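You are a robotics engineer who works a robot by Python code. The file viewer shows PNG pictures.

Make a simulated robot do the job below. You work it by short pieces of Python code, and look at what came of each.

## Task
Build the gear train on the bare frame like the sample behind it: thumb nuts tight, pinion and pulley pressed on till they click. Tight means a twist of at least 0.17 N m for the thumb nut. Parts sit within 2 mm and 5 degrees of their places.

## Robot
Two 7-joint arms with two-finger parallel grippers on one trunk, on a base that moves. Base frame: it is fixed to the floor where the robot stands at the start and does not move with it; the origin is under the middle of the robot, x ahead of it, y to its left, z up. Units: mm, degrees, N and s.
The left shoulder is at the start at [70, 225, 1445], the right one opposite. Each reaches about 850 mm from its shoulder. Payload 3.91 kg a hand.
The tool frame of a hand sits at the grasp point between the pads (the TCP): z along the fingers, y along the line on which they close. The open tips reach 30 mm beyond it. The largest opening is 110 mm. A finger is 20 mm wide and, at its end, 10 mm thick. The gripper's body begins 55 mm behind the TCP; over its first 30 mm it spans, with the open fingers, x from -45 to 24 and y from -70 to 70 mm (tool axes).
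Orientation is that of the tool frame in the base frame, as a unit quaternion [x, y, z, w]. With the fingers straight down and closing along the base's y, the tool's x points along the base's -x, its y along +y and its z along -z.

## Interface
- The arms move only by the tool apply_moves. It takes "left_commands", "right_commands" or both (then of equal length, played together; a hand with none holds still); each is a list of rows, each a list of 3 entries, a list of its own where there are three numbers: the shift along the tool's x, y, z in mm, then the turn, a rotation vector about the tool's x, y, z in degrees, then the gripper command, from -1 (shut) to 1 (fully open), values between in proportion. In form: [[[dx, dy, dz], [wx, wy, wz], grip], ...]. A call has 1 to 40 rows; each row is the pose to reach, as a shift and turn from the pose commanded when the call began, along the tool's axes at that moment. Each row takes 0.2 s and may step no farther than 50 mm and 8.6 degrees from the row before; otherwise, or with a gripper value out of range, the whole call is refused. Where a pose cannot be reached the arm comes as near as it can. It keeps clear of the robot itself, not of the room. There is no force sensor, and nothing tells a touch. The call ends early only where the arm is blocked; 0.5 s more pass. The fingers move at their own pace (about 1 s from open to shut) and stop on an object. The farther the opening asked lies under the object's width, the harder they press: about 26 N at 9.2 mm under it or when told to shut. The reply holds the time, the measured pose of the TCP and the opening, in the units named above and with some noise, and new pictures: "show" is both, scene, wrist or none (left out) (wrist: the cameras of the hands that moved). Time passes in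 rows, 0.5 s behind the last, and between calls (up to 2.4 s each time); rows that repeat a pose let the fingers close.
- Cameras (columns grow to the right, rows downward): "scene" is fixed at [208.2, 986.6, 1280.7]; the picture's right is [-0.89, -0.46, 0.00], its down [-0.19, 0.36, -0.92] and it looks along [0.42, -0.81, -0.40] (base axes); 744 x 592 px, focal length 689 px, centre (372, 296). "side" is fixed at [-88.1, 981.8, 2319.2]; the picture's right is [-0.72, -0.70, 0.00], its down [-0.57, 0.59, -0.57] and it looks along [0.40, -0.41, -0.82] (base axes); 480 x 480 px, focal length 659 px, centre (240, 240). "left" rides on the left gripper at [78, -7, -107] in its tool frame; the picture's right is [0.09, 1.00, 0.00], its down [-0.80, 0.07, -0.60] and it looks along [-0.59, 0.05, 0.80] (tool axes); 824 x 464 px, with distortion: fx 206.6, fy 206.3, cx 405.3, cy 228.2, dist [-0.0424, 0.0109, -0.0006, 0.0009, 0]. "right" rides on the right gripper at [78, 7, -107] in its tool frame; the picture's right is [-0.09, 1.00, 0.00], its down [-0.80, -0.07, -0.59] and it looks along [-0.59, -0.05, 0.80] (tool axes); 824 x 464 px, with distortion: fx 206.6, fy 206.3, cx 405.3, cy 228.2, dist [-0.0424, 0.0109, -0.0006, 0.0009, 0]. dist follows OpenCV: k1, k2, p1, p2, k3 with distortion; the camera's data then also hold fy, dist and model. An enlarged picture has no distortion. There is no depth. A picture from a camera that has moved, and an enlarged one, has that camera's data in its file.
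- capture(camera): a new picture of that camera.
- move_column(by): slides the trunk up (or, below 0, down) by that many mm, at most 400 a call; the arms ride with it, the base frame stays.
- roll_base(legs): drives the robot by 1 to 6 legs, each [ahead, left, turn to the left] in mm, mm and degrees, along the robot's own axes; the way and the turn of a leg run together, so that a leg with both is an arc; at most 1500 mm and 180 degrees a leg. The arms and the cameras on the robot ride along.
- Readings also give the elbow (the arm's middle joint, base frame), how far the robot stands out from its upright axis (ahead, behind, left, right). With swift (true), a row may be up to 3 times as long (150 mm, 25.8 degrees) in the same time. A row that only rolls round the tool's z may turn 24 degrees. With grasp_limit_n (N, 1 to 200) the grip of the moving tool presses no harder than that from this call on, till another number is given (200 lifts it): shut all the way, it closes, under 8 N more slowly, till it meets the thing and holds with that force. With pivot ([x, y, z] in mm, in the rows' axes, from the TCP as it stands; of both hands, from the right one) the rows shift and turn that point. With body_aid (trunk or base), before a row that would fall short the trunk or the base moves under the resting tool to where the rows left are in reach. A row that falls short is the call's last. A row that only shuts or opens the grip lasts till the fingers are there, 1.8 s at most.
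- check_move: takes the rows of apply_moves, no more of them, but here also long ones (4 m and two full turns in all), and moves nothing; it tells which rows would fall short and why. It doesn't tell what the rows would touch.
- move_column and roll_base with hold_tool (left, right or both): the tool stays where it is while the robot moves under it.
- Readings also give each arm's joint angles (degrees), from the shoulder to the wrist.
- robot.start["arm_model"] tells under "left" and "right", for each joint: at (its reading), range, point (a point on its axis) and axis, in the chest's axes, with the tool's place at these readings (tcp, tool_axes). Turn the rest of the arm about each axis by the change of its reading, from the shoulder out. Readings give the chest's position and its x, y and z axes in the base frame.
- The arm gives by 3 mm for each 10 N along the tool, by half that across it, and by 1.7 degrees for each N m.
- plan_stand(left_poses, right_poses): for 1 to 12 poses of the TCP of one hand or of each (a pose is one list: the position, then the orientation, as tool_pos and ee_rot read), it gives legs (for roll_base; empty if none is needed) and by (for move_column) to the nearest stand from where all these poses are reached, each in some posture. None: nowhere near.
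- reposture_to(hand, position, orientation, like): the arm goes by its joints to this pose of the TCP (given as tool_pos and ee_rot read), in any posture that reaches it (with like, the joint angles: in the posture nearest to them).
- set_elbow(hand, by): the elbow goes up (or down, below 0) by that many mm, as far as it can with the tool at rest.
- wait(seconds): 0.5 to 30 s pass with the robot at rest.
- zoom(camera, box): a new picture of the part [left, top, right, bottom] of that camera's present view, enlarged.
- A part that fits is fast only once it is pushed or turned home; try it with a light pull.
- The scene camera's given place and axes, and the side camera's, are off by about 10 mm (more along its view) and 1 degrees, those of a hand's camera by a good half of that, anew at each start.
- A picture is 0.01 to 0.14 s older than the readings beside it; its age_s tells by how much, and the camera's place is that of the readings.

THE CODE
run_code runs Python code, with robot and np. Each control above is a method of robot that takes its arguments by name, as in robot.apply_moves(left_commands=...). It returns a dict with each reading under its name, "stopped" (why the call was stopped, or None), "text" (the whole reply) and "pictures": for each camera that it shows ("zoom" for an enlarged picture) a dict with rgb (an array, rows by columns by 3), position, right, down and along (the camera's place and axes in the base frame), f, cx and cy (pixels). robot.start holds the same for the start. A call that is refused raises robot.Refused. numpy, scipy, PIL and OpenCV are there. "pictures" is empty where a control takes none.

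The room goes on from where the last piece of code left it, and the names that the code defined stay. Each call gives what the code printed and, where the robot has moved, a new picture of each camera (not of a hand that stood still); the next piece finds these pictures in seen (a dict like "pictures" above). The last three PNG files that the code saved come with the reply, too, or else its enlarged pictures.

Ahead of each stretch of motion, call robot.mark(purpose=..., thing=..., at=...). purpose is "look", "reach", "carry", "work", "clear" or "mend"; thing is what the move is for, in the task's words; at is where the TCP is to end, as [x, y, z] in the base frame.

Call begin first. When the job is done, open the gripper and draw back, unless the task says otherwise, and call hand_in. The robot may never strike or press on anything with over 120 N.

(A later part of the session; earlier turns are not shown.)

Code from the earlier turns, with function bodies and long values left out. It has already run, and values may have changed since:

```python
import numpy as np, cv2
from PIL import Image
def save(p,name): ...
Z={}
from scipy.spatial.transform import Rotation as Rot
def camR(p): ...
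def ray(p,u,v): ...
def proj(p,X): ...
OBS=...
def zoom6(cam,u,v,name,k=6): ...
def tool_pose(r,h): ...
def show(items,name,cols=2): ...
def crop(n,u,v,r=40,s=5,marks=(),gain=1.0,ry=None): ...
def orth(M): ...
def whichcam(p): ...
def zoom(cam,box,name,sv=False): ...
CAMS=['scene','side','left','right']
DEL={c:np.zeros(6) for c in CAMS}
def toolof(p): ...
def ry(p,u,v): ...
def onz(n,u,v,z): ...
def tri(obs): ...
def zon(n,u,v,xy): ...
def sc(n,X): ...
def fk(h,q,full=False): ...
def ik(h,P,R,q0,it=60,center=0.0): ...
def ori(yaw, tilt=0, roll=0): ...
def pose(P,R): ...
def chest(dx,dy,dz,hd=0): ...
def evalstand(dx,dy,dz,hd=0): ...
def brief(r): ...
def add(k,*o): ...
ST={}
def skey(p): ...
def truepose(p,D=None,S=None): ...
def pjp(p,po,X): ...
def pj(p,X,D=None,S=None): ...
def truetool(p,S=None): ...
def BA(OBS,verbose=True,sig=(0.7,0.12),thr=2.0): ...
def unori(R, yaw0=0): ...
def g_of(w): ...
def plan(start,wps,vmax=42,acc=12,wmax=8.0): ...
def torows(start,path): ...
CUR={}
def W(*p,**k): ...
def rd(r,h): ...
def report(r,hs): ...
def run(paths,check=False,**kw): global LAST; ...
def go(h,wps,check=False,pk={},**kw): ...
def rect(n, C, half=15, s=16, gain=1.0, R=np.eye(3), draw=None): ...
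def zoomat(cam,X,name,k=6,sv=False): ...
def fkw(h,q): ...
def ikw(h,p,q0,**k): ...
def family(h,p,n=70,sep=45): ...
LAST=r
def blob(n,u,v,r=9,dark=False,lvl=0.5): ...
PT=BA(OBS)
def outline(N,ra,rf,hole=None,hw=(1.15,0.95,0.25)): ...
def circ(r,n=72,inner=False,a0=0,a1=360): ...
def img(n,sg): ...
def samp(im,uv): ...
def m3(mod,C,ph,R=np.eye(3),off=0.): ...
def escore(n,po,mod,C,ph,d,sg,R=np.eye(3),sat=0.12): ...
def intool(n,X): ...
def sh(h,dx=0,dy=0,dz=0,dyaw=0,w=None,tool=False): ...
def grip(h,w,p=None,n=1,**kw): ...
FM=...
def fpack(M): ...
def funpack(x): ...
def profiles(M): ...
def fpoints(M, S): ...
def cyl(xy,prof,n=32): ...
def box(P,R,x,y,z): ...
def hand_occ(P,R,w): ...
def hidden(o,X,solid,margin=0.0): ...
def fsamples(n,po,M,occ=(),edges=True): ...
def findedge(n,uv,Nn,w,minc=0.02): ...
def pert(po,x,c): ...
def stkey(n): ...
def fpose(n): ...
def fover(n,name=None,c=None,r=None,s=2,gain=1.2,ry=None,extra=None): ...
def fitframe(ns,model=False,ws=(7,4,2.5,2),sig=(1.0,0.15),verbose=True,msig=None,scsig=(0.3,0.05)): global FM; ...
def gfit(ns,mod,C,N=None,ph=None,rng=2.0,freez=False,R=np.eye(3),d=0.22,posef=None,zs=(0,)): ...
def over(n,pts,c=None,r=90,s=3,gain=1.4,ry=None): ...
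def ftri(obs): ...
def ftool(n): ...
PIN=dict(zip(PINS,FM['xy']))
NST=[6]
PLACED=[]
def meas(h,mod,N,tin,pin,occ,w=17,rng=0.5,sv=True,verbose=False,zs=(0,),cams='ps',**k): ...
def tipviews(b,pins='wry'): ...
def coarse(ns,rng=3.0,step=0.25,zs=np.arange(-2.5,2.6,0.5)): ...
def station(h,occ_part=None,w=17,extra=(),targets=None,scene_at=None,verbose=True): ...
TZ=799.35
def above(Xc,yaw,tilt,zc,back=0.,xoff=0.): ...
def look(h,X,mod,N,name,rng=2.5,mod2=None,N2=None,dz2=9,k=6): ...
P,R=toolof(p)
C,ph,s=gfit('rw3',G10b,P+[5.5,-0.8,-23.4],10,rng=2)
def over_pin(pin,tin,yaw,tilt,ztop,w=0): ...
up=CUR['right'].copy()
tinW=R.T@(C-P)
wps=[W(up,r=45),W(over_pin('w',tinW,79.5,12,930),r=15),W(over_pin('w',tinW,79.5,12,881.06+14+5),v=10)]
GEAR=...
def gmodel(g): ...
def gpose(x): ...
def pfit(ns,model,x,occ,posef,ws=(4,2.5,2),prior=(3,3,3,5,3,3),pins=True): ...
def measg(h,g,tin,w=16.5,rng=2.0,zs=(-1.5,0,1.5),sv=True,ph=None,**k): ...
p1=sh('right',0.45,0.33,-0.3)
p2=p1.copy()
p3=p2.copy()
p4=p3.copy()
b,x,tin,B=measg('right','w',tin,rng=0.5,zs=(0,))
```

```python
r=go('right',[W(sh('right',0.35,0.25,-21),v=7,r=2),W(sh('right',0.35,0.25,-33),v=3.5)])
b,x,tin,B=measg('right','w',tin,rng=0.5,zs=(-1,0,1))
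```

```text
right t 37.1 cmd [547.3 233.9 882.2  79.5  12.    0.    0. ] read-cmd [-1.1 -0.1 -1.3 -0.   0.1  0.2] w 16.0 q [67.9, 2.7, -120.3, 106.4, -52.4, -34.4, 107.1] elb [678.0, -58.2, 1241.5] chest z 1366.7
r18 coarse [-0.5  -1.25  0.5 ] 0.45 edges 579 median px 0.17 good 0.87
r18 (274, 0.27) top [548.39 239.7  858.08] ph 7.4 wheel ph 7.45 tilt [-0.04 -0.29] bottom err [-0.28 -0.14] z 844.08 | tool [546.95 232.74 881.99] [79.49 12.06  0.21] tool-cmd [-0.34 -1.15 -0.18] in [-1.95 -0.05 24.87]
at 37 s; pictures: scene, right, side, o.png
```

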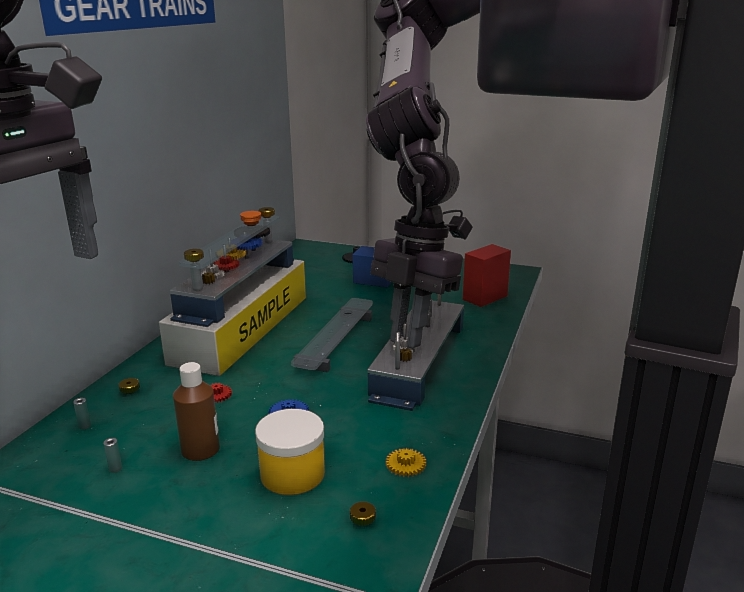

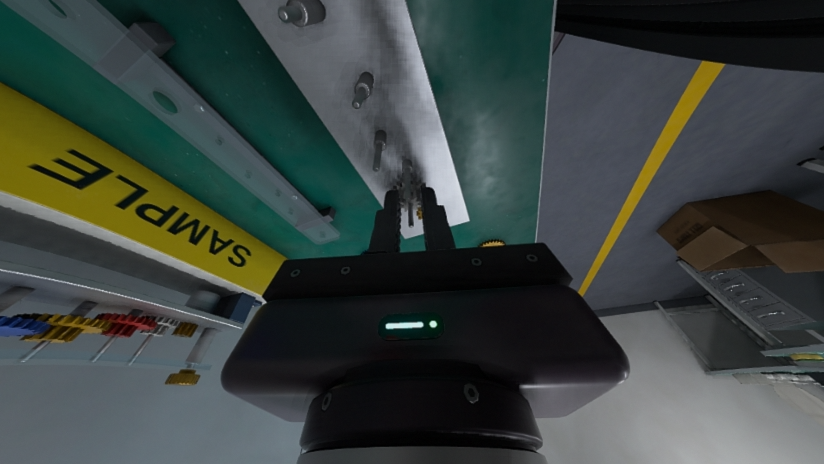

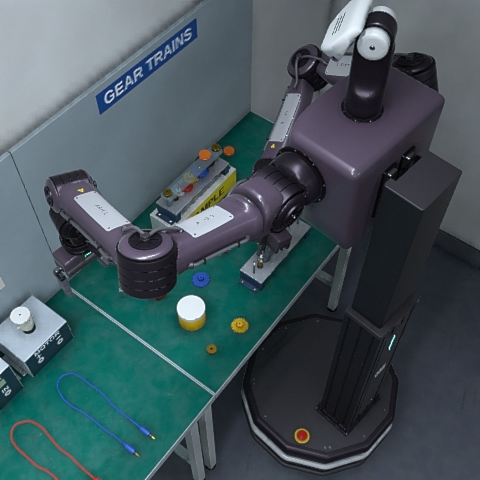

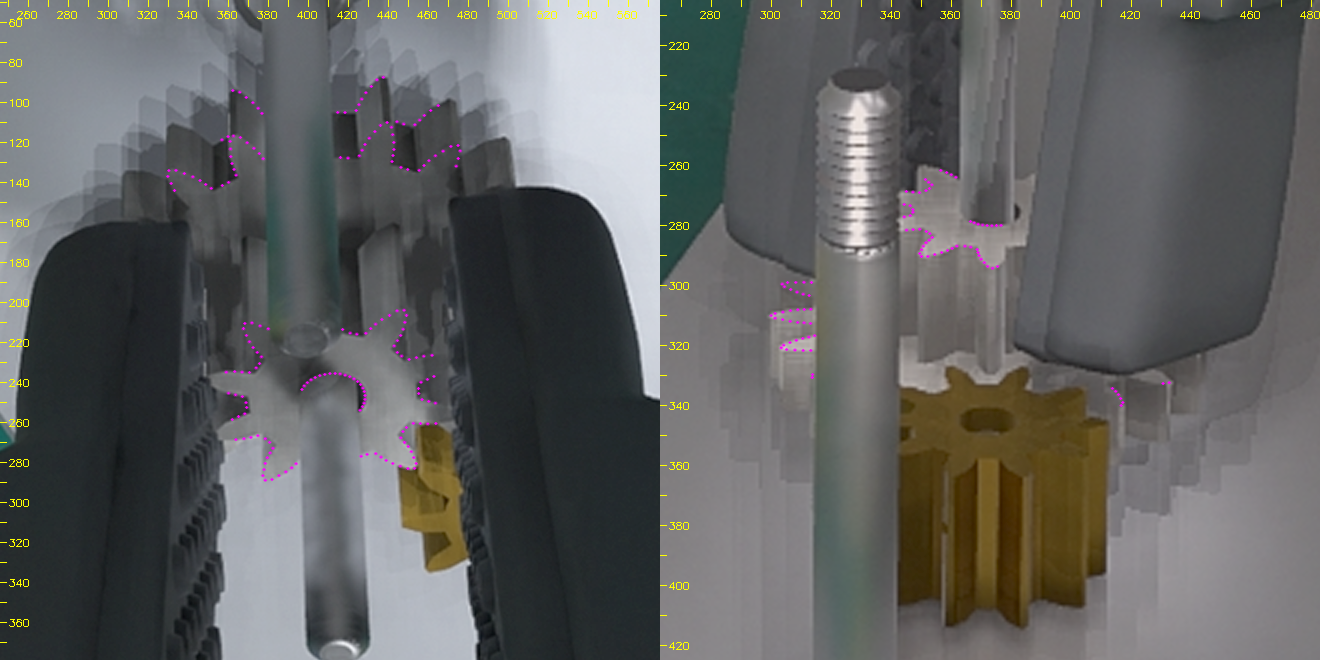

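```python
robot.mark(purpose='clear',thing='white gear',at=sh('right',dz=65)[:3].tolist())
r=grip('right',27)
b,x,_,B=measg('right','w',tin+[0.6,0,2.8],w=27,rng=1,zs=(-1,0,1,3),sv=False)
PH={'m':25.2,'w':x[3]}
zoomat('left',PT['red_top']-[0,0,6],'l2_r');zoomat('left',PT['blue_top']-[0,0,6],'l2_b');zoomat('scene',PT['yel_top']-[0,0,6],'s_y')
def teeth(n,C,ra,dr=1.3):
    a=np.linspace(0,2*np.pi,720,endpoint=False);X=np.c_[C[0]+(ra-dr)*np.cos(a),C[1]+(ra-dr)*np.sin(a),np.full(720,C[2])]
    v=samp(img(n,0.5),pj(n,X));F=np.abs(np.fft.rfft(v,axis=0)).sum(1);i=np.argsort(-F[8:50])[:3]+8;return i,F[i].round(1)
for nm,n,k,ra in [('red','l2_r','red_top',19.6),('blue','l2_b','blue_top',25.2),('yellow','l_b','yel_top',22.4)]:
    for nn in (10,12):
        rs=8.9 if nn==10 else 10.4
        C,ph,s=gfit(n,outline(nn,rs,rs-3.05,2.22),np.r_[PT[k][:2],TZ+14],nn,rng=2);print(nm,nn,C.round(2),round(ph,1),s,teeth(n,C-[0,0,9],ra))
show([rect('l2_r',np.r_[PT['red_top'][:2],TZ+5],30,8,1.2),rect('l2_b',np.r_[PT['blue_top'][:2],TZ+5],30,8,1.2),rect('r2_f2',np.r_[PT['yel_top'][:2],TZ+5],30,8,1.2),rect('rk1',np.r_[PT['blk_top'][:2],TZ+5],30,8,2)],'o.png')
```

```text
right t 38.0 cmd [547.3 233.9 882.2  79.5  12.    0.   27. ] read-cmd [-1.6  0.2 -1.4 -0.  -0.   0.1] w 27.1 q [67.9, 2.7, -120.3, 106.4, -52.5, -34.3, 107.1] elb [678.0, -58.2, 1241.5] chest z 1366.7
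r19 coarse [-0.75 -1.25  0.5 ] 0.5 edges 597 median px 0.18 good 0.89
r19 (457, 0.25) top [548.52 239.79 855.09] ph 7.5 wheel ph 7.52 tilt [ 0.04 -0.03] bottom err [-0.21 -0.03] z 841.09 | tool [546.38 232.95 881.82] [79.48 12.    0.12] tool-cmd [-0.92 -0.94 -0.35] in [-1.4  -0.8  27.62]
red 10 [748.81 392.91 813.35] 22.5 0.562 (array([24, 23, 48]), array([122.9,  60.3,  42.8]))
red 12 [750.47 392.08 813.35] 14.8 0.343 (array([26, 25, 23]), array([76.3, 64.9, 48.6]))
blue 10 [641.   385.54 813.35] 27.9 0.622 (array([32, 33, 31]), array([172.3,  63.3,  29. ]))
blue 12 [641.15 385.44 813.35] 11.7 0.312 (array([32, 33, 31]), array([160.9,  75.9,  39.8]))
yellow 10 [466.68 411.39 813.35] 35.9 0.312 (array([29, 27, 28]), array([107.7,  92.8,  60.9]))
yellow 12 [467.66 410.51 813.35] 22.8 0.465 (array([28, 27, 30]), array([200.4,  26.3,  15.3]))
at 38 s; pictures: scene, right, side, o.png
```

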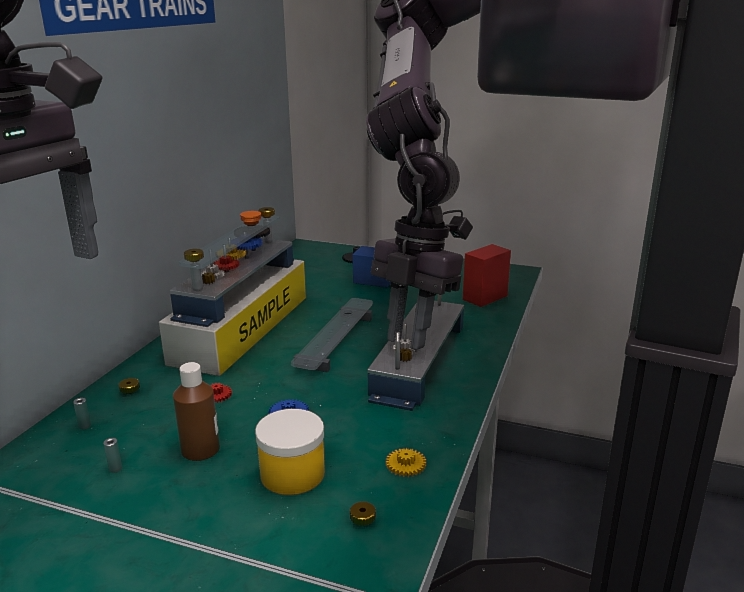

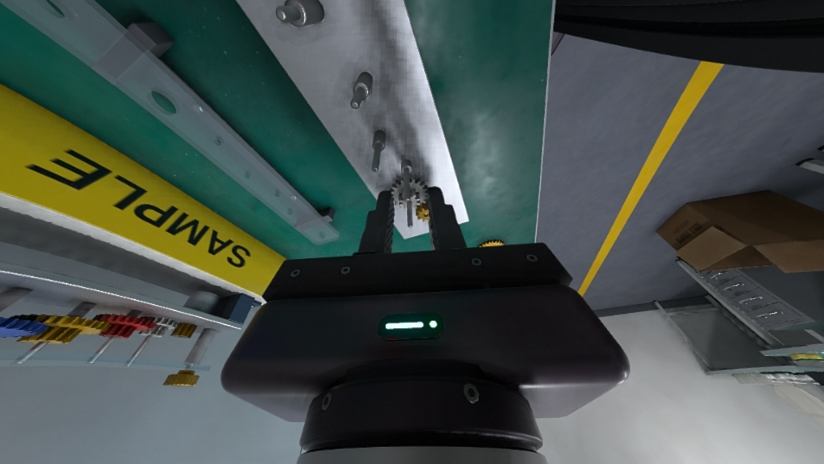

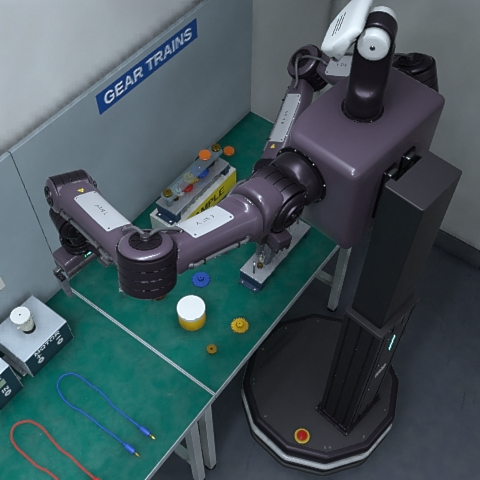

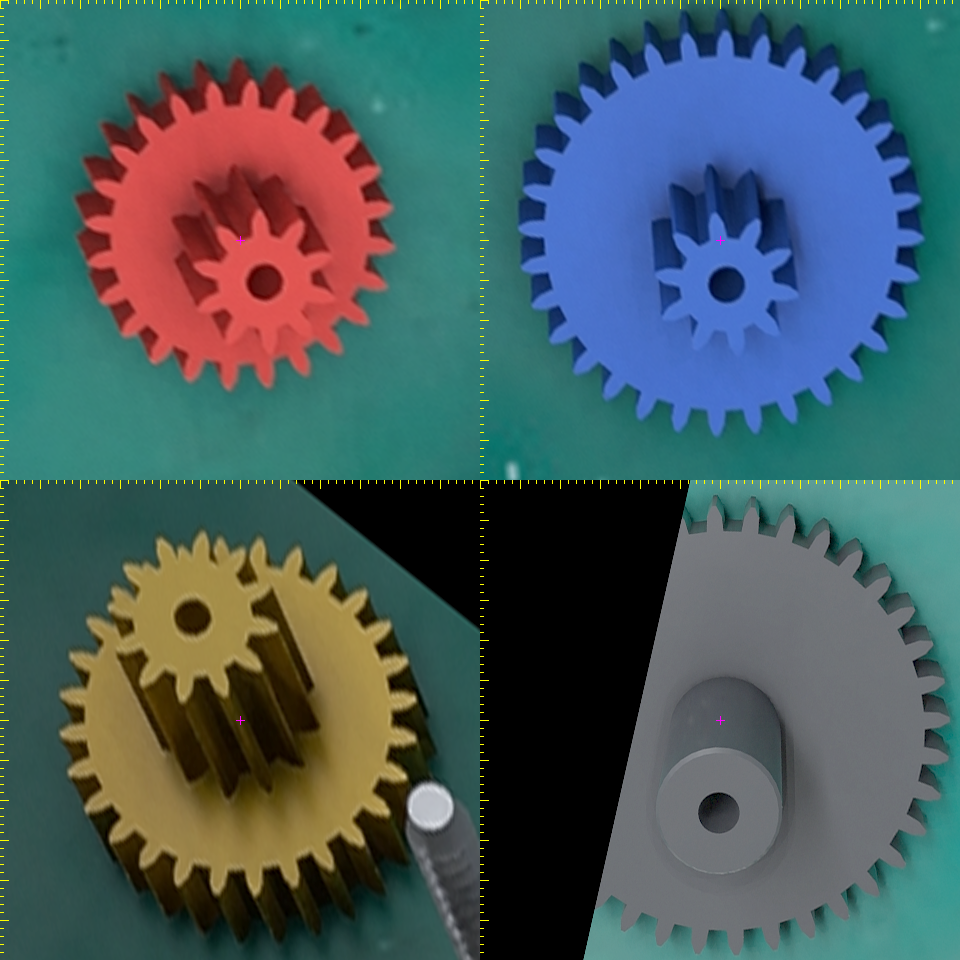

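```python
GEAR={'w':dict(N=20,ra=16.33,n=10),'r':dict(N=24,ra=19.35,n=10),'y':dict(N=28,ra=22.35,n=12,rs=10.4),'b':dict(N=32,ra=25.35,n=10),'k':dict(N=36,ra=28.35,n=0,rs=7.0,H=17)}
PLACED+= [cyl(PIN['w'],[(16.6,841),(16.6,846.3)]),cyl(PIN['w'],[(9.2,846),(9.2,855.3)])]
print('room wall',onz('base_r',0,305,0),onz('base_r',70,440,0),onz('base_l',175,360,0),onz('base_l',5,70,0))
Ck,phk,s=gfit('rk1',outline(36,28.35,25.2),[826.8,-133,TZ+5],36,rng=2.5);print(Ck,phk,s)
Ck5,phk5,s=gfit('r5_k',outline(36,28.35,25.2),[826.8,-132,TZ+5],36,rng=2.5);print(Ck5,phk5,s)
for n,c in (('rk1',Ck),('r5_k',Ck5)):
    best=max((escore(n,truepose(Z[n]),circ(2.22,40,True),[c[0],c[1],TZ+z],0,0.25,0.7),z) for z in np.arange(18,26,0.1));print(n,best)
RED=np.array([748.9,392.4]);BLK=np.array([826.8,-132.2])
wr=[W(sh('right',dz=68),r=22,v=25),W(BLK[0],BLK[1],945,50,0,0,34,r=45),W(BLK[0],BLK[1],872,50,0,0,34)]
wl=[W(RED[0],RED[1],965,-85.5,0,0,34,r=50),W(RED[0],RED[1],856,-85.5,0,0,34,v=30)]
pr=plan(CUR['right'],wr);pl=plan(CUR['left'],wl)
print(pl.round());run({'left':pl,'right':pr},check=True)
```

```text
room wall [ 457.42595894 -758.69737334    0.        ] [ 825.4687555  -743.15642418    0.        ] [ 698.26474067 -731.29462255    0.        ] [ 170.20675934 -791.19963116    0.        ]
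[ 827.03428555 -133.16326846  804.35      ] 2.8854059881453296 0.425
[ 827.24703846 -131.2071897   804.35      ] 2.9383218692882007 0.458
rk1 (0.7777127161518237, 23.400000000000077)
r5_k (0.7547195482586272, 23.400000000000077)
[[ 688.  656. 1104.   -1.   -0.    0.  109.]
 [ 691.  645. 1098.   -4.   -0.    0.  106.]
 [ 695.  628. 1089.  -10.   -0.    0.  101.]
 [ 700.  604. 1076.  -18.   -0.    0.   94.]
 [ 706.  580. 1064.  -25.   -0.    0.   87.]
 [ 711.  556. 1051.  -33.   -0.    0.   80.]
 [ 717.  532. 1039.  -41.   -0.    0.   74.]
 [ 722.  508. 1026.  -48.   -0.    0.   67.]
 [ 728.  484. 1013.  -56.   -0.    0.   60.]
 [ 733.  461. 1001.  -64.   -0.    0.   53.]
 [ 739.  437.  988.  -71.   -0.    0.   47.]
 [ 744.  413.  974.  -79.   -0.    0.   40.]
 [ 748.  395.  941.  -85.   -0.    0.   35.]
 [ 749.  392.  909.  -86.    0.    0.   34.]
 [ 749.  392.  881.  -86.    0.    0.   34.]
 [ 749.  392.  863.  -86.    0.    0.   34.]
 [ 749.  392.  856.  -86.    0.    0.   34.]]
18 rows; left hand would fall short: row 13, 14, 15, 16, 17, 18 (row 13: joint 1, 2 at its end (1 is at the shoulder); short by 21.0 mm and 3.0 degrees; another posture of the arm reaches the last pose; with body_aid the robot looks for a place from which the rows are in reach)
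at 38 s; pictures: scene, side
```

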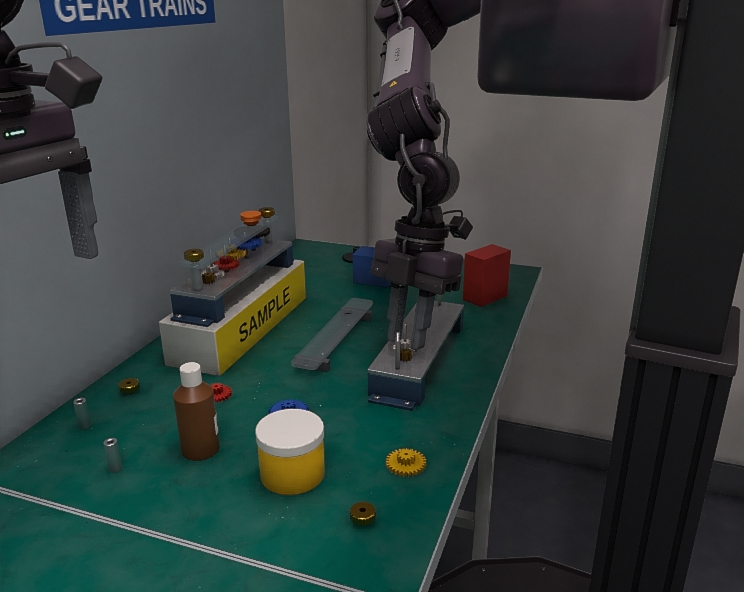

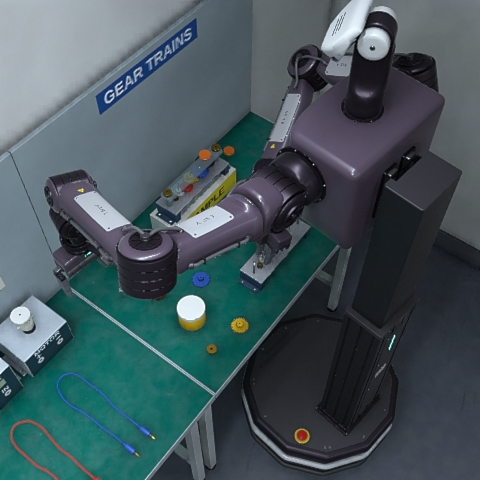

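```python
q0=np.array(LAST['left_joint angles'])
for tgt in [[725,410,1010,-85.5,0,0],[700,420,1020,-85.5,0,0]]:
    q1,e,m=ikw('left',tgt,[88,35,-110,110,-68,-10,50]);print(q1.round(),e,m)
    for t in np.linspace(0,1,11):
        P,R,pts=fkw('left',q0+(q1-q0)*t);print(round(t,1),P.round(),'tips',(P+R@[0,65,30]).round(),(P+R@[0,-65,30]).round(),unori(R).round(),'elb',pts[3].round())
```

```text
[  92.   58. -111.  115.  -72.   -7.   60.] 2.483124829313677e-13 11.949315103550504
0.0 [ 685.  658. 1108.] tips [ 685.  723. 1078.] [ 686.  593. 1078.] [1. 0. 0.] elb [ 408.  676. 1448.]
0.1 [ 678.  642. 1082.] tips [ 681.  705. 1048.] [ 674.  575. 1056.] [-3.  0.  3.] elb [ 401.  682. 1422.]
0.2 [ 676.  617. 1057.] tips [ 686.  677. 1020.] [ 666.  549. 1035.] [-9.  1.  7.] elb [ 401.  686. 1395.]
0.3 [ 679.  584. 1036.] tips [697. 641. 996.] [ 662.  517. 1018.] [-15.   2.  10.] elb [ 409.  687. 1371.]
0.4 [ 686.  548. 1020.] tips [711. 600. 978.] [ 659.  483. 1004.] [-23.   4.  12.] elb [ 424.  685. 1350.]
0.5 [ 693.  511. 1010.] tips [727. 557. 967.] [657. 451. 994.] [-32.   6.  12.] elb [ 444.  682. 1334.]
0.6 [ 700.  476. 1004.] tips [743. 515. 962.] [655. 423. 987.] [-42.   8.  11.] elb [ 469.  676. 1326.]
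0.7 [ 707.  446. 1001.] tips [757. 477. 962.] [653. 402. 983.] [-53.   8.   9.] elb [ 495.  668. 1324.]
0.8 [ 712.  424. 1002.] tips [769. 447. 965.] [652. 392. 980.] [-64.   7.   6.] elb [ 522.  658. 1330.]
0.9 [ 718.  412. 1005.] tips [780. 425. 971.] [654. 392. 978.] [-75.   5.   3.] elb [ 548.  646. 1343.]
1.0 [ 725.  410. 1010.] tips [790. 415. 980.] [660. 405. 980.] [-86.  -0.   0.] elb [ 570.  633. 1364.]
[  93.   63. -111.  121.  -74.   -8.   60.] 1.907489310713241e-13 10.471823403915437
0.0 [ 685.  658. 1108.] tips [ 685.  723. 1078.] [ 686.  593. 1078.] [1. 0. 0.] elb [ 408.  676. 1448.]
0.1 [ 676.  642. 1084.] tips [ 680.  705. 1051.] [ 672.  576. 1058.] [-4.  0.  3.] elb [ 400.  681. 1424.]
0.2 [ 672.  617. 1062.] tips [ 683.  678. 1025.] [ 662.  550. 1039.] [-9.  1.  6.] elb [ 399.  685. 1400.]
0.3 [ 673.  586. 1043.] tips [ 691.  643. 1004.] [ 655.  520. 1023.] [-16.   2.   8.] elb [ 405.  687. 1378.]
0.4 [ 677.  552. 1028.] tips [703. 604. 987.] [ 650.  488. 1010.] [-24.   4.  10.] elb [ 417.  686. 1358.]
0.5 [ 682.  517. 1019.] tips [717. 563. 977.] [ 646.  457. 1001.] [-33.   5.  11.] elb [ 435.  684. 1344.]
0.6 [ 687.  484. 1013.] tips [730. 523. 973.] [641. 431. 995.] [-43.   7.  10.] elb [ 456.  680. 1335.]
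0.7 [ 691.  455. 1012.] tips [742. 487. 973.] [637. 412. 992.] [-53.   7.   8.] elb [ 480.  674. 1333.]
0.8 [ 694.  434. 1012.] tips [751. 457. 976.] [634. 403. 989.] [-64.   7.   6.] elb [ 504.  666. 1337.]
0.9 [ 697.  422. 1015.] tips [759. 436. 982.] [633. 403. 988.] [-75.   4.   3.] elb [ 527.  657. 1349.]
1.0 [ 700.  420. 1020.] tips [765. 425. 990.] [635. 415. 990.] [-86.  -0.   0.] elb [ 548.  647. 1367.]
at 38 s; pictures: none, as the robot has not moved
```

```python
wr=[W(sh('right',dz=68),r=22,v=25),W(BLK[0],BLK[1],945,85,0,0,34,r=45),W(BLK[0],BLK[1],868,85,0,0,34)]
rr=go('right',wr,check=True)
assert 'every row' in rr['text']
robot.mark(purpose='reach',thing='black gear',at=[BLK[0],BLK[1],868])
r=go('right',wr)
robot.mark(purpose='reach',thing='red gear',at=[RED[0],RED[1],835.5])
tgt=[725,410,1010,-85.5,0,0];pp=pose(tgt[:3],ori(*tgt[3:]))
r=robot.reposture_to(hand='left',position=pp[:3],orientation=pp[3:],like=[92,58,-111,115,-72,-7,60]);LAST=r
CUR['left']=np.r_[tgt,110.];report(r,['left'])
wl=[W(RED[0],RED[1],950,-85.5,0,0,40,r=35),W(RED[0],RED[1],853,-85.5,0,0,32,v=30)]
go('left',wl,check=True)
zoomat('left',[545,235,865],'l3_f',4);zoomat('left',PT['yel_top']-[0,0,6],'l3_y',6)
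```

```text
18 rows; every row is in reach
right t 42.0 cmd [ 826.8 -132.2  868.    85.     0.     0.    34. ] read-cmd [ 0.3 -0.4 -1.4  0.2 -0.1  0.1] w 33.8 q [81.4, 41.2, -124.0, 76.7, -49.7, 1.9, 43.5] elb [632.9, -247.6, 1318.1] chest z 1362.3
left t 46.1 cmd [ 725.   410.  1010.   -85.5    0.     0.   110. ] read-cmd [ 1.  -0.7 -0.4 -0.2  0.1 -0.1] w 110.1 q [91.1, 59.3, -108.7, 116.4, -73.5, -7.5, 59.8] elb [566.1, 635.5, 1357.1] chest z 1359.8
8 rows; every row is in reach
at 46 s; pictures: scene, right, left, side, 259_zoom.png, 261_zoom.png
```

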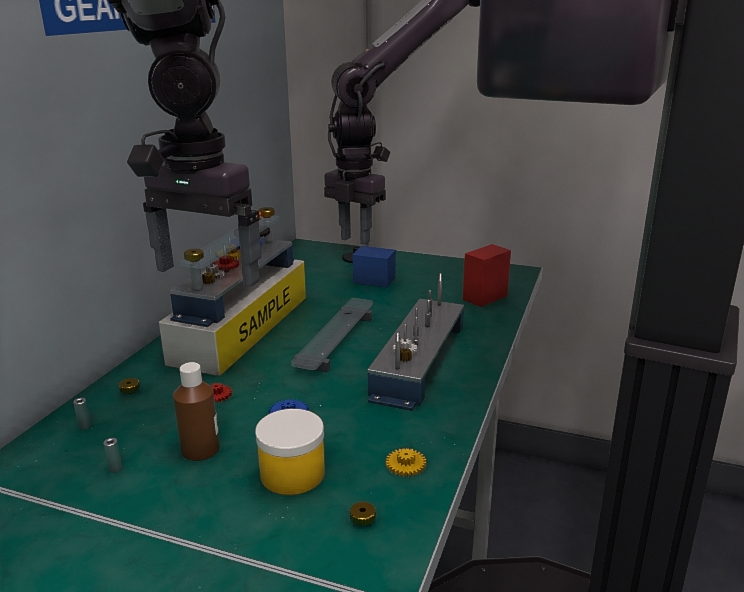

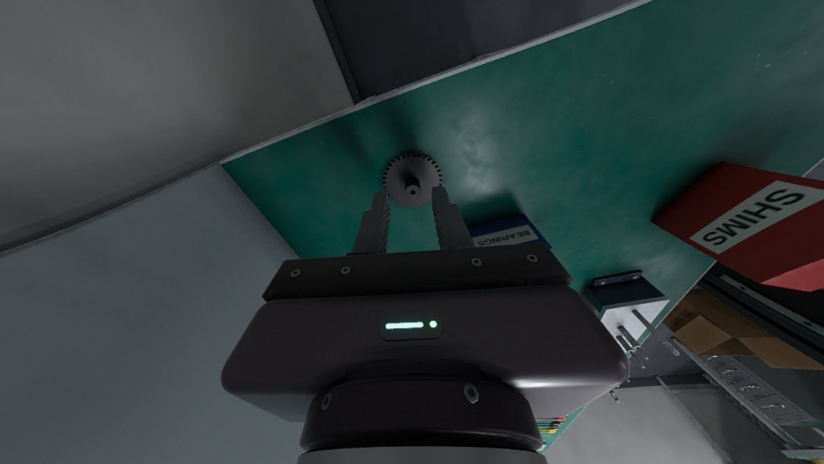

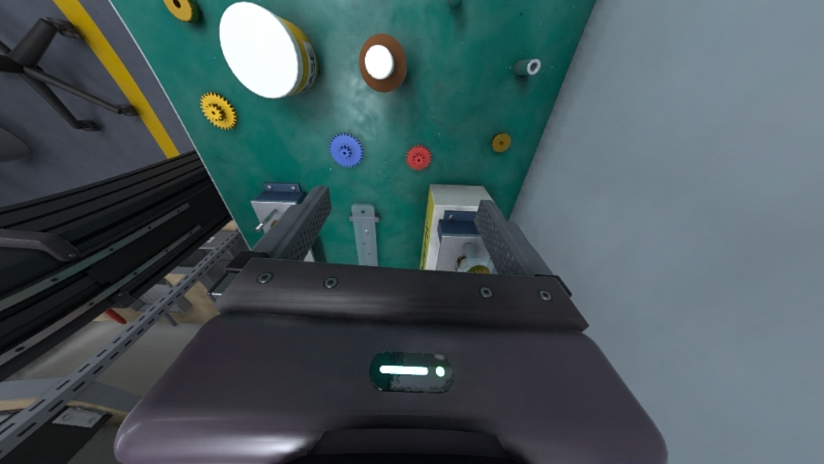

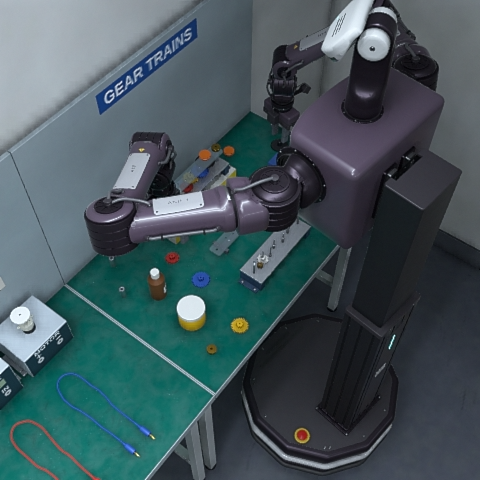

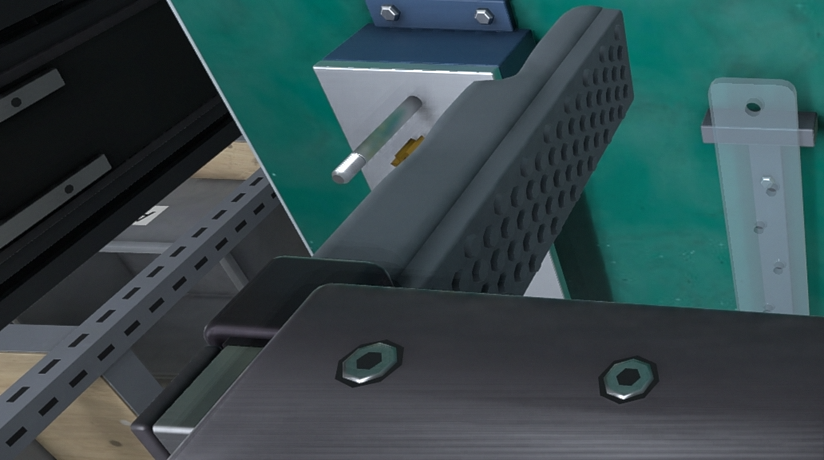

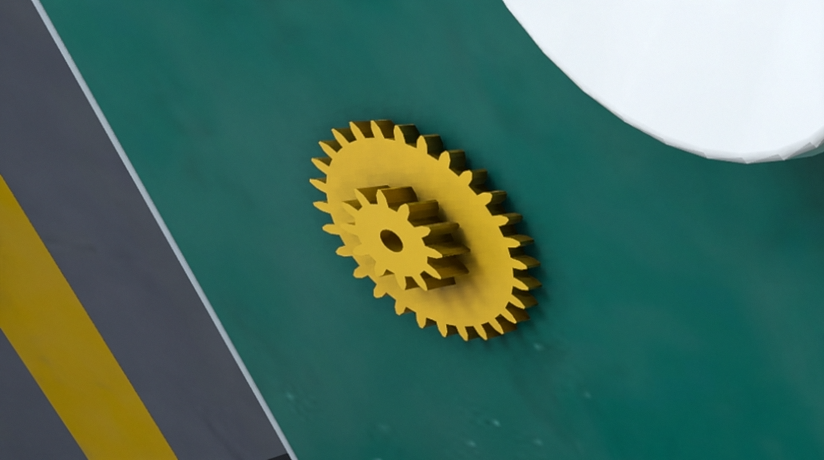

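```python
zoomat('left',(PT['red_top']+PT['blue_top'])/2,'l3_rb',5.5);zoomat('left',(PT['sp2_top']+PT['nut2_top'])/2,'l3_sn',3.6)
def gear_on_table(n,g,XY,rng=2.5):
    G=GEAR[g];rs=G.get('rs',8.9)
    C,ph,s=gfit(n,outline(G['n'],rs,rs-3.05,2.22),np.r_[XY[:2],TZ+14],G['n'],rng=rng)
    C2,ph2,s2=gfit(n,outline(G['N'],G['ra'],G['ra']-3.15),C-[0,0,9],G['N'],rng=0.5)
    per=360/G['N'];d=[((ph+360/G['n']*j-ph2+per/2)%per-per/2,ph+360/G['n']*j) for j in range(G['n']//np.gcd(G['n'],G['N']))];dd,pc=min(d,key=lambda a:abs(a[0]))
    print(n,g,C.round(2),'small',round(ph,1),s,'wheel',C2.round(2),round(ph2,2),s2,'common tooth',round(pc,1),'off',round(dd,2));return C,pc-dd
for g,k,n in [('r','red_top','l3_rb'),('b','blue_top','l3_rb'),('y','yel_top','l3_y')]:
    C,pc=gear_on_table(n,g,PT[k]);add(k,(n,)+tuple(pj(n,C).round(1)));PH['t'+g]=pc
add('postL_top',('l3_f',340,178));add('c_nearL',('l3_f',313,67));add('bolt1',('l3_f',389,13));add('covL',('l3_f',754,107));add('covb1',('l3_f',769,184))
print({k:pj('l3_sn',PT[k]).round(1) for k in ['sp2_top','nut2_top']},{k:pj('l3_f',PT[k]).round(1) for k in ['postL_top','c_nearL','bolt1','covL','covb1']})
save(Z['l3_sn'],'o.png')
```

```text
l3_rb r [749.83 389.91 813.35] small 22.6 0.645 wheel [749.8  389.89 804.35] 10.62 0.663 common tooth 130.6 off -0.02
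l3_rb b [641.25 382.39 813.35] small 28.0 0.643 wheel [641.36 382.55 804.35] 9.99 0.701 common tooth 100.0 off -0.0
l3_y y [466.61 408.49 813.35] small 23.0 0.651 wheel [466.62 408.49 804.35] 5.77 0.767 common tooth 83.0 off 0.08
{'sp2_top': array([470.5,  77.1]), 'nut2_top': array([354.4, 350.2])} {'postL_top': array([337.2, 170.9]), 'c_nearL': array([311.6,  59.9]), 'bolt1': array([386.4,   7.7]), 'covL': array([751.9, 103.3]), 'covb1': array([765.5, 176.7])}
at 46 s; pictures: o.png
```

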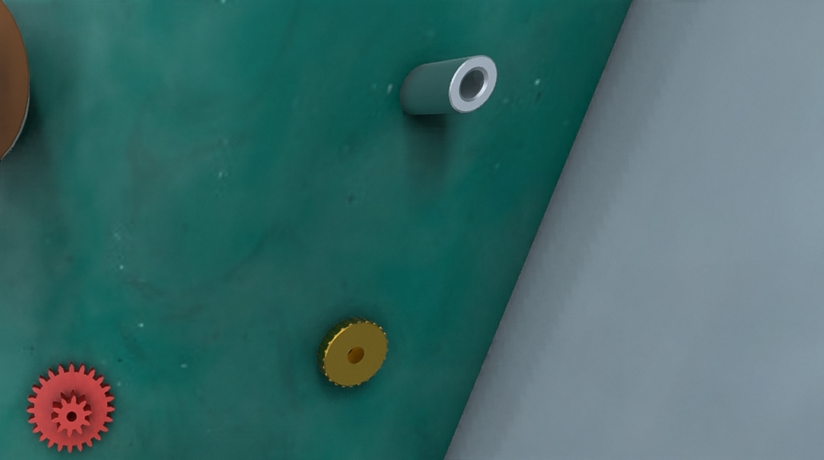

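```python
add('sp2_top',('l3_sn',473,84));add('nut2_top',('l3_sn',356,355))
keep={c:DEL[c].copy() for c in CAMS};keepST=dict(ST)
PT2=BA(OBS,False,sig=(0.9,0.12));print({c:(DEL[c]-keep[c]).round(2) for c in CAMS},{k[:4]:v.round(2) for k,v in ST.items() if k[0]=='left'})
print(np.mean([PT2[k]-PT[k] for k in PT],0))
for c in ['scene','side','right']: DEL[c]=keep[c]
for k in keepST:
    if k[0]=='right': ST[k]=keepST[k]
for k in ['red_top','blue_top','yel_top','sp1_top','sp2_top','nut1_top','nut2_top']: print(k,PT2[k].round(1));PT[k]=PT2[k]
r=go('left',wl)
def hoverlook(h,g,XY,rng=3):
    NST[0]+=1;n=f'{h[0]}{NST[0]}t';p=zoomat(h,np.r_[XY[:2],TZ+10],n,6 if GEAR[g]['ra']<23 else 5);C,pc=gear_on_table(n,g,XY,rng)
    P,R=toolof(p);mod=gmodel(g)
    x,vis,st=pfit([n],mod,np.r_[C,pc,0,0],hand_occ(P,R,CUR[h][6]),lambda n:truepose(Z[n]),prior=(3,3,3,5,0.15,0.15),pins=False)
    print('fit',x.round(2),st,'rel',(x[:3]-P).round(2),'in tool',(R.T@(x[:3]-P)).round(2),'cam tool',P.round(1),unori(R,CUR[h][3]).round(1),'read',rd(LAST,h).round(1))
    show([over(n,[vis[n]],r=260,ry=200,s=2)],'o.png',1);return x,x[:3]-P,R
x,rel,R=hoverlook('left','r',RED)
```

```text
res ('covb1', 'l1_cov') [-0.4  2.1]
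res ('covb1', 'l3_f') [-1.4 -2. ]
res ('red_top', 'l_b') [1.4 1.7]
res ('covK', 'r1_cov') [0.2 2.3]
res ('bluebox1', 'sd_a') [ 1.5 -2.4]
res ('c_nearL', 'tip_left-1') [-2.3  0.9]
res ('sc_f', 'left', -1, -55) [ 1.3 -2.3]
res ('sc_f', 'right', 1, -55) [ 0.4 -2. ]
{'scene': array([-0.2 , -0.01,  1.23,  0.04,  0.01,  0.05]), 'side': array([-0.26,  0.91,  1.82,  0.05,  0.01,  0.04]), 'left': array([ 0.11, -0.1 ,  0.03, -0.03, -0.04,  0.02]), 'right': array([ 0.07, -0.08, -0.07, -0.03, -0.03,  0.01])} {('left', 285.7, 489.6, 1293.2): array([ 0.17, -0.25, -0.62, -0.05,  0.01, -0.  ]), ('left', 611.6, 654.5, 1292.2): array([ 0.21, -1.43, -0.45,  0.05, -0.05,  0.07]), ('left', 714.1, 486.9, 1119.1): array([-0.78,  1.04, -1.01,  0.05, -0.  , -0.06])}
[ 0.09514857 -0.250124    0.82957515]
red_top [748.9 391.6 813.9]
blue_top [641.  384.5 814.6]
yel_top [467.4 410.5 814.3]
sp1_top [751.6 563.4 836.4]
sp2_top [847.8 520.6 836.4]
nut1_top [468.5 510.4 813.3]
nut2_top [858.9 435.4 812.6]
left t 48.1 cmd [748.9 392.4 853.  -85.5   0.    0.   32. ] read-cmd [ 0.1 -1.1 -0.3 -0.2 -0.3  0.2] w 32.4 q [73.6, 43.8, -115.1, 92.3, -53.9, -13.2, 50.8] elb [615.7, 585.5, 1285.9] chest z 1359.1
l20t r [748.5  391.6  813.35] small 22.6 0.595 wheel [748.5  391.55 804.35] 10.54 0.679 common tooth 130.6 off 0.04
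fit [748.52 391.45 813.12 130.53  -0.16   0.02] (521, 0.4) rel [ -1.1   -0.79 -40.06] in tool [-0.9  -0.95 40.06] cam tool [749.6 392.2 853.2] [-85.6  -0.3   0.3] read [749.  391.3 852.7 -85.7  -0.3   0.2]
at 48 s; pictures: scene, left, side, o.png
```

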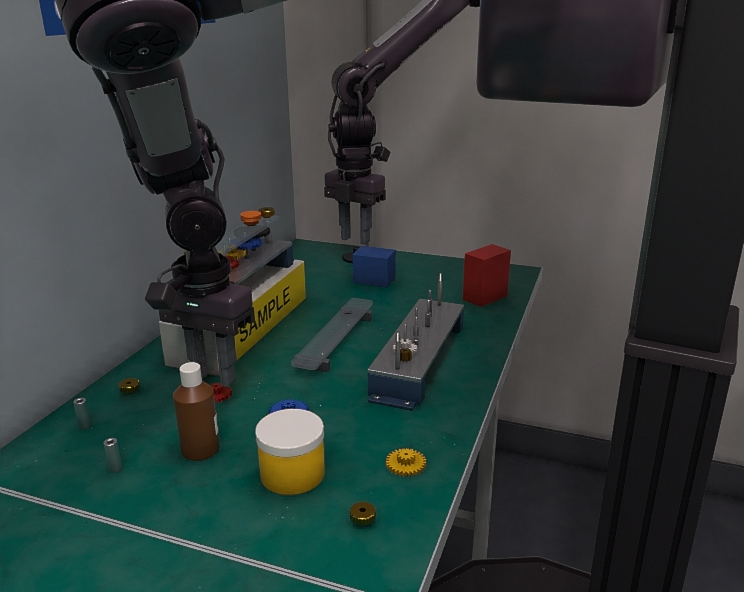

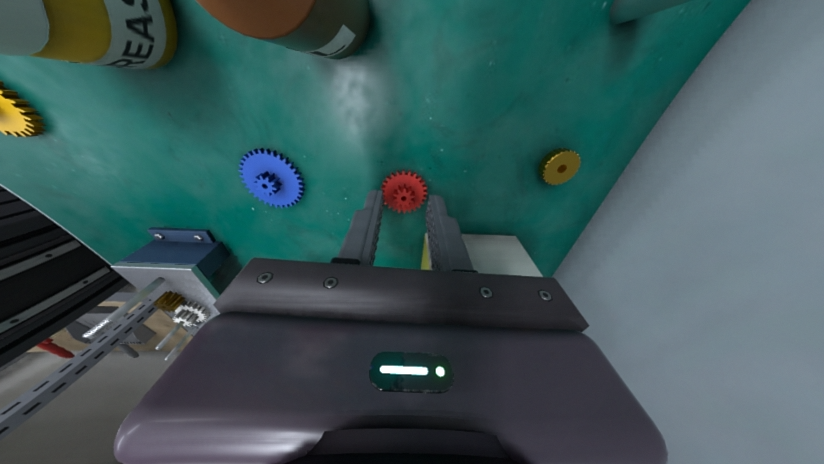

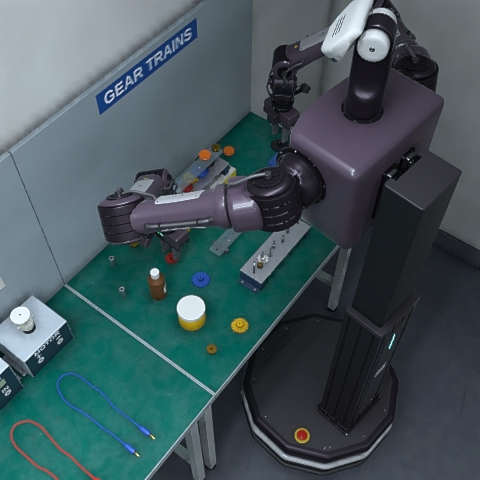

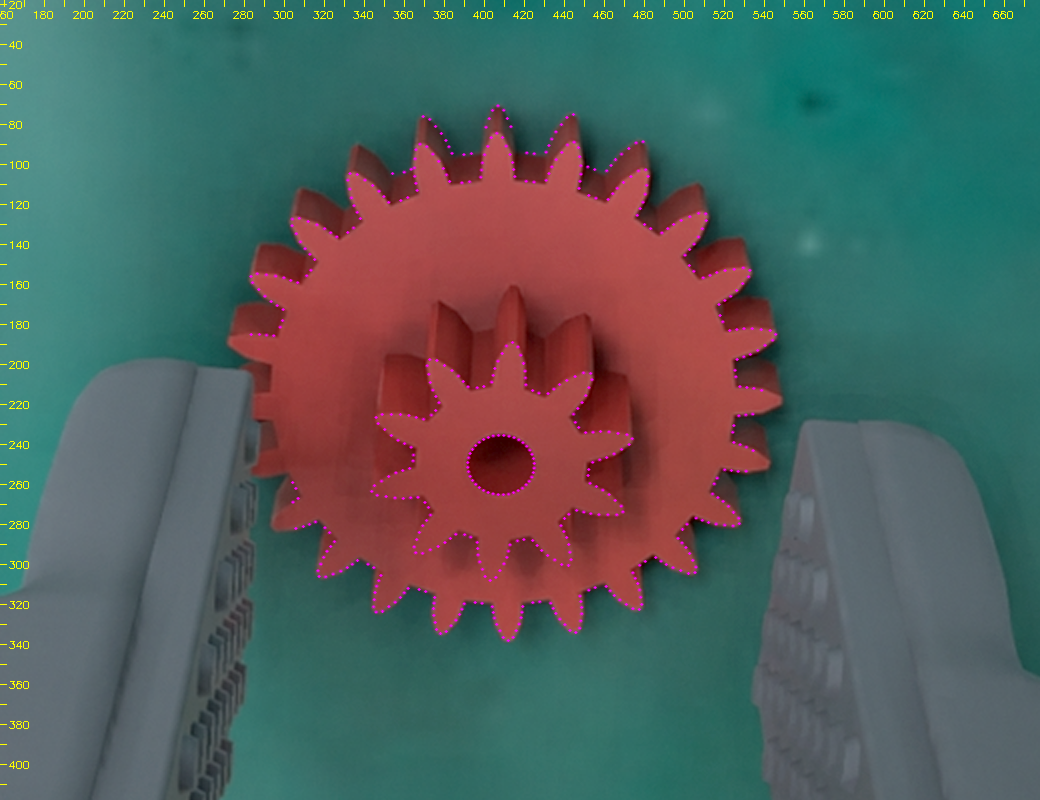

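```python
def meshphase(a,na,pha,b,nb):
    th=np.degrees(np.arctan2(*(PIN[b]-PIN[a])[::-1]));da=(pha-th+180/na)%(360/na)-180/na
    return (th+180-da*na/nb+180/nb)%(360/nb)
def pick(h,rel,ztool,dyaw=0,wpre=25):
    p=sh(h,rel[0],rel[1],rel[2]+ztool,dyaw,w=wpre);path=plan(CUR[h],[W(p,v=7)]);pc=p.copy();pc[6]=0
    return run({h:np.vstack([path,[path[-1]],[pc],[pc]])})
def inhand(h,g,guess,pc):
    NST[0]+=1;n=f'{h[0]}{NST[0]}g';p=zoomat(h,CUR[h][:3]-[0,0,27],n,6 if GEAR[g]['ra']<23 else 5);P,R=toolof(p);mod=gmodel(g);G=GEAR[g]
    top=(mod[0][mod[2]==0][:,:2],mod[1][mod[2]==0][:,:2]);C,ph,s=gfit(n,top,P+R@guess,G['n'] or None,ph=pc,rng=2)
    if G['n']: per=360/G['n'];pc=pc+(ph-pc+per/2)%per-per/2
    x,vis,st=pfit([n],mod,np.r_[C,pc,0,0],hand_occ(P,R,LAST[h+'_gripper_width']+1),lambda n:truepose(Z[n]),prior=(3,3,1,5,0.3,0.3),pins=False)
    yaw=unori(R,CUR[h][3])[0];print('in hand',x.round(2),st,'in tool',(R.T@(x[:3]-P)).round(2),'phase-yaw',round(x[3]-yaw,2))
    show([over(n,[vis[n]],r=260,ry=200,s=2)],'o.png',1);return R.T@(x[:3]-P),x[3]-yaw
def meshyaw(target,prel,N,yaw0):
    per=360/N;return yaw0+((target-prel-yaw0+per/2)%per-per/2)
r=pick('left',rel,22.0)
tin,prel=inhand('left','r',np.array([0,0,22.3]),x[3])
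tp=meshphase('w',10,PH['w'],'r',24);yw=meshyaw(tp,prel,24,-82.6);print(tp,yw)
wps=[W(sh('left',dz=108),r=45),W(over_pin('r',tin,yw,0,925),r=15),W(over_pin('r',tin,yw,0,881.06+14+4),v=10)]
go('left',wps,check=True)
```

```text
left t 49.7 cmd [747.8 391.6 834.9 -85.5   0.    0.    0. ] read-cmd [-0.3  1.1 -0.1 -0.1  0.1 -0.2] w 15.8 q [71.4, 42.9, -115.5, 90.1, -51.3, -13.9, 49.5] elb [614.5, 580.4, 1278.8] chest z 1359.1
in hand [748.14 391.85 813.42 130.42  -0.13  -0.28] (347, 0.41) in tool [-0.02  0.07 22.75] phase-yaw 216.12
11.791594824313577 -84.32364037682993
13 rows; every row is in reach
at 50 s; pictures: scene, left, side, o.png
```

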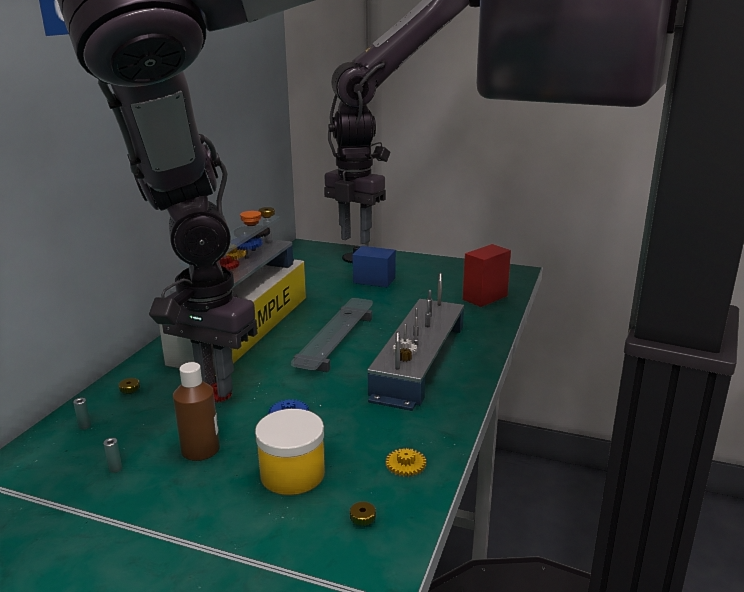

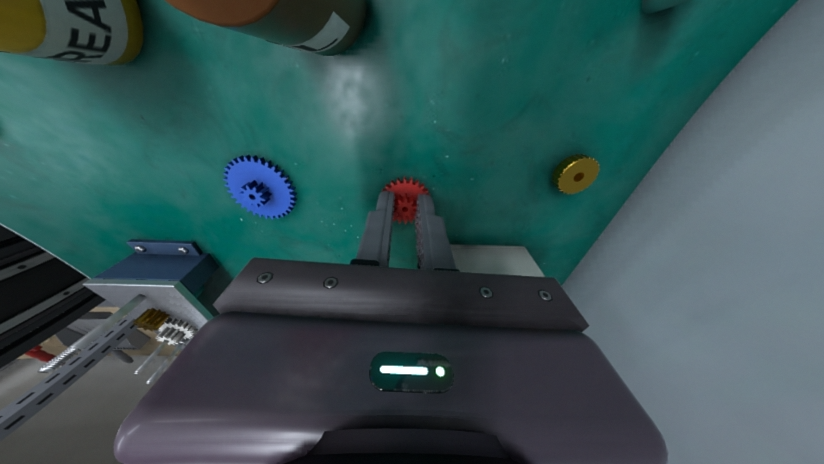

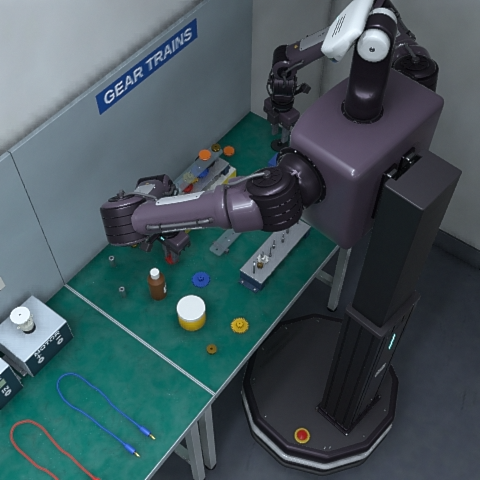

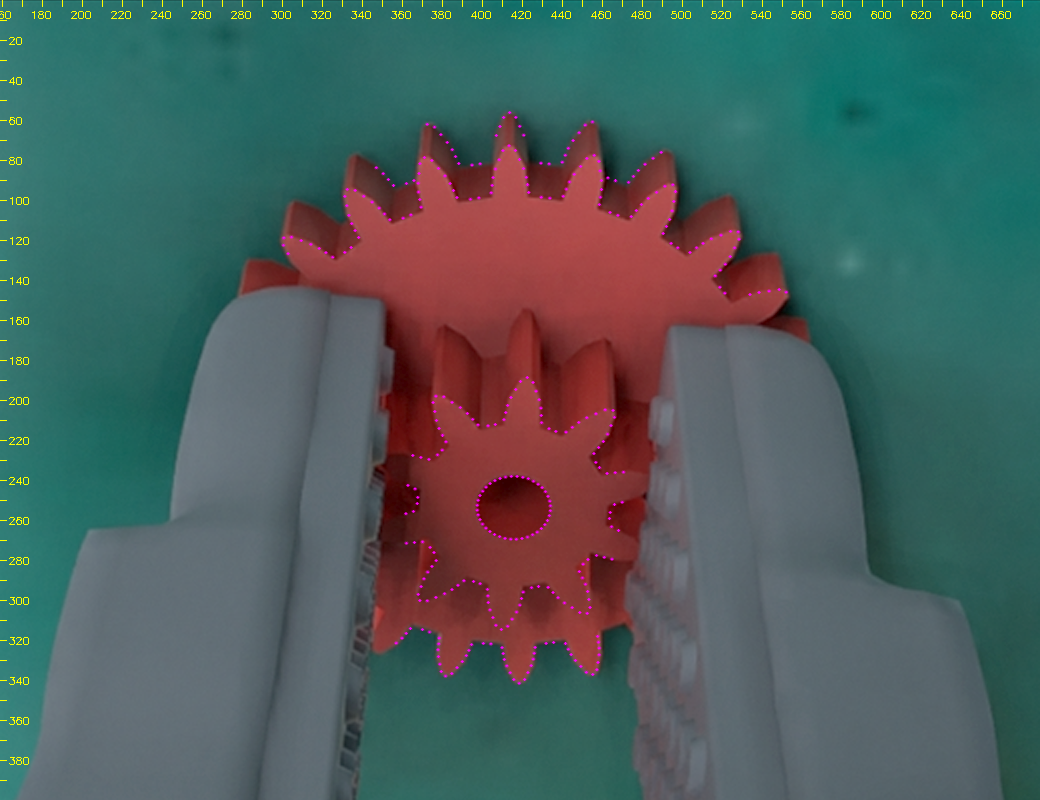

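```python
robot.mark(purpose='carry',thing='red gear',at=over_pin('r',tin,yw,0,862)[:3].tolist())
r=go('left',wps)
b,x,tin,B=measg('left','r',tin,ph=prel+yw)
Image.fromarray(np.vstack([fover(b+'f0',s=1),fover(b+'f1',s=1)])).save('o2.png')
```

```text
left t 53.4 cmd [544.  214.8 921.8 -84.3   0.    0.    0. ] read-cmd [-0.8 -1.9 -0.6  0.1 -0.2 -0.1] w 15.8 q [75.6, 15.2, -119.1, 123.6, -69.5, -29.6, 112.1] elb [678.2, 451.5, 1274.5] chest z 1357.3
l22 coarse [1.25 1.75 1.  ] 0.49 edges 283 median px 0.22 good 0.79
l22 (646, 0.3) top [544.39 214.44 899.76] ph 132.2 wheel ph 12.18 tilt [0.5  0.12] bottom err [ 0.32 -0.26] z 885.76 | tool [544.45 214.29 922.37] [-83.96  -0.37   0.13] tool-cmd [ 0.47 -0.56  0.57] in [ 0.01  0.01 22.61]
at 53 s; pictures: scene, left, side, o.png, o2.png
```

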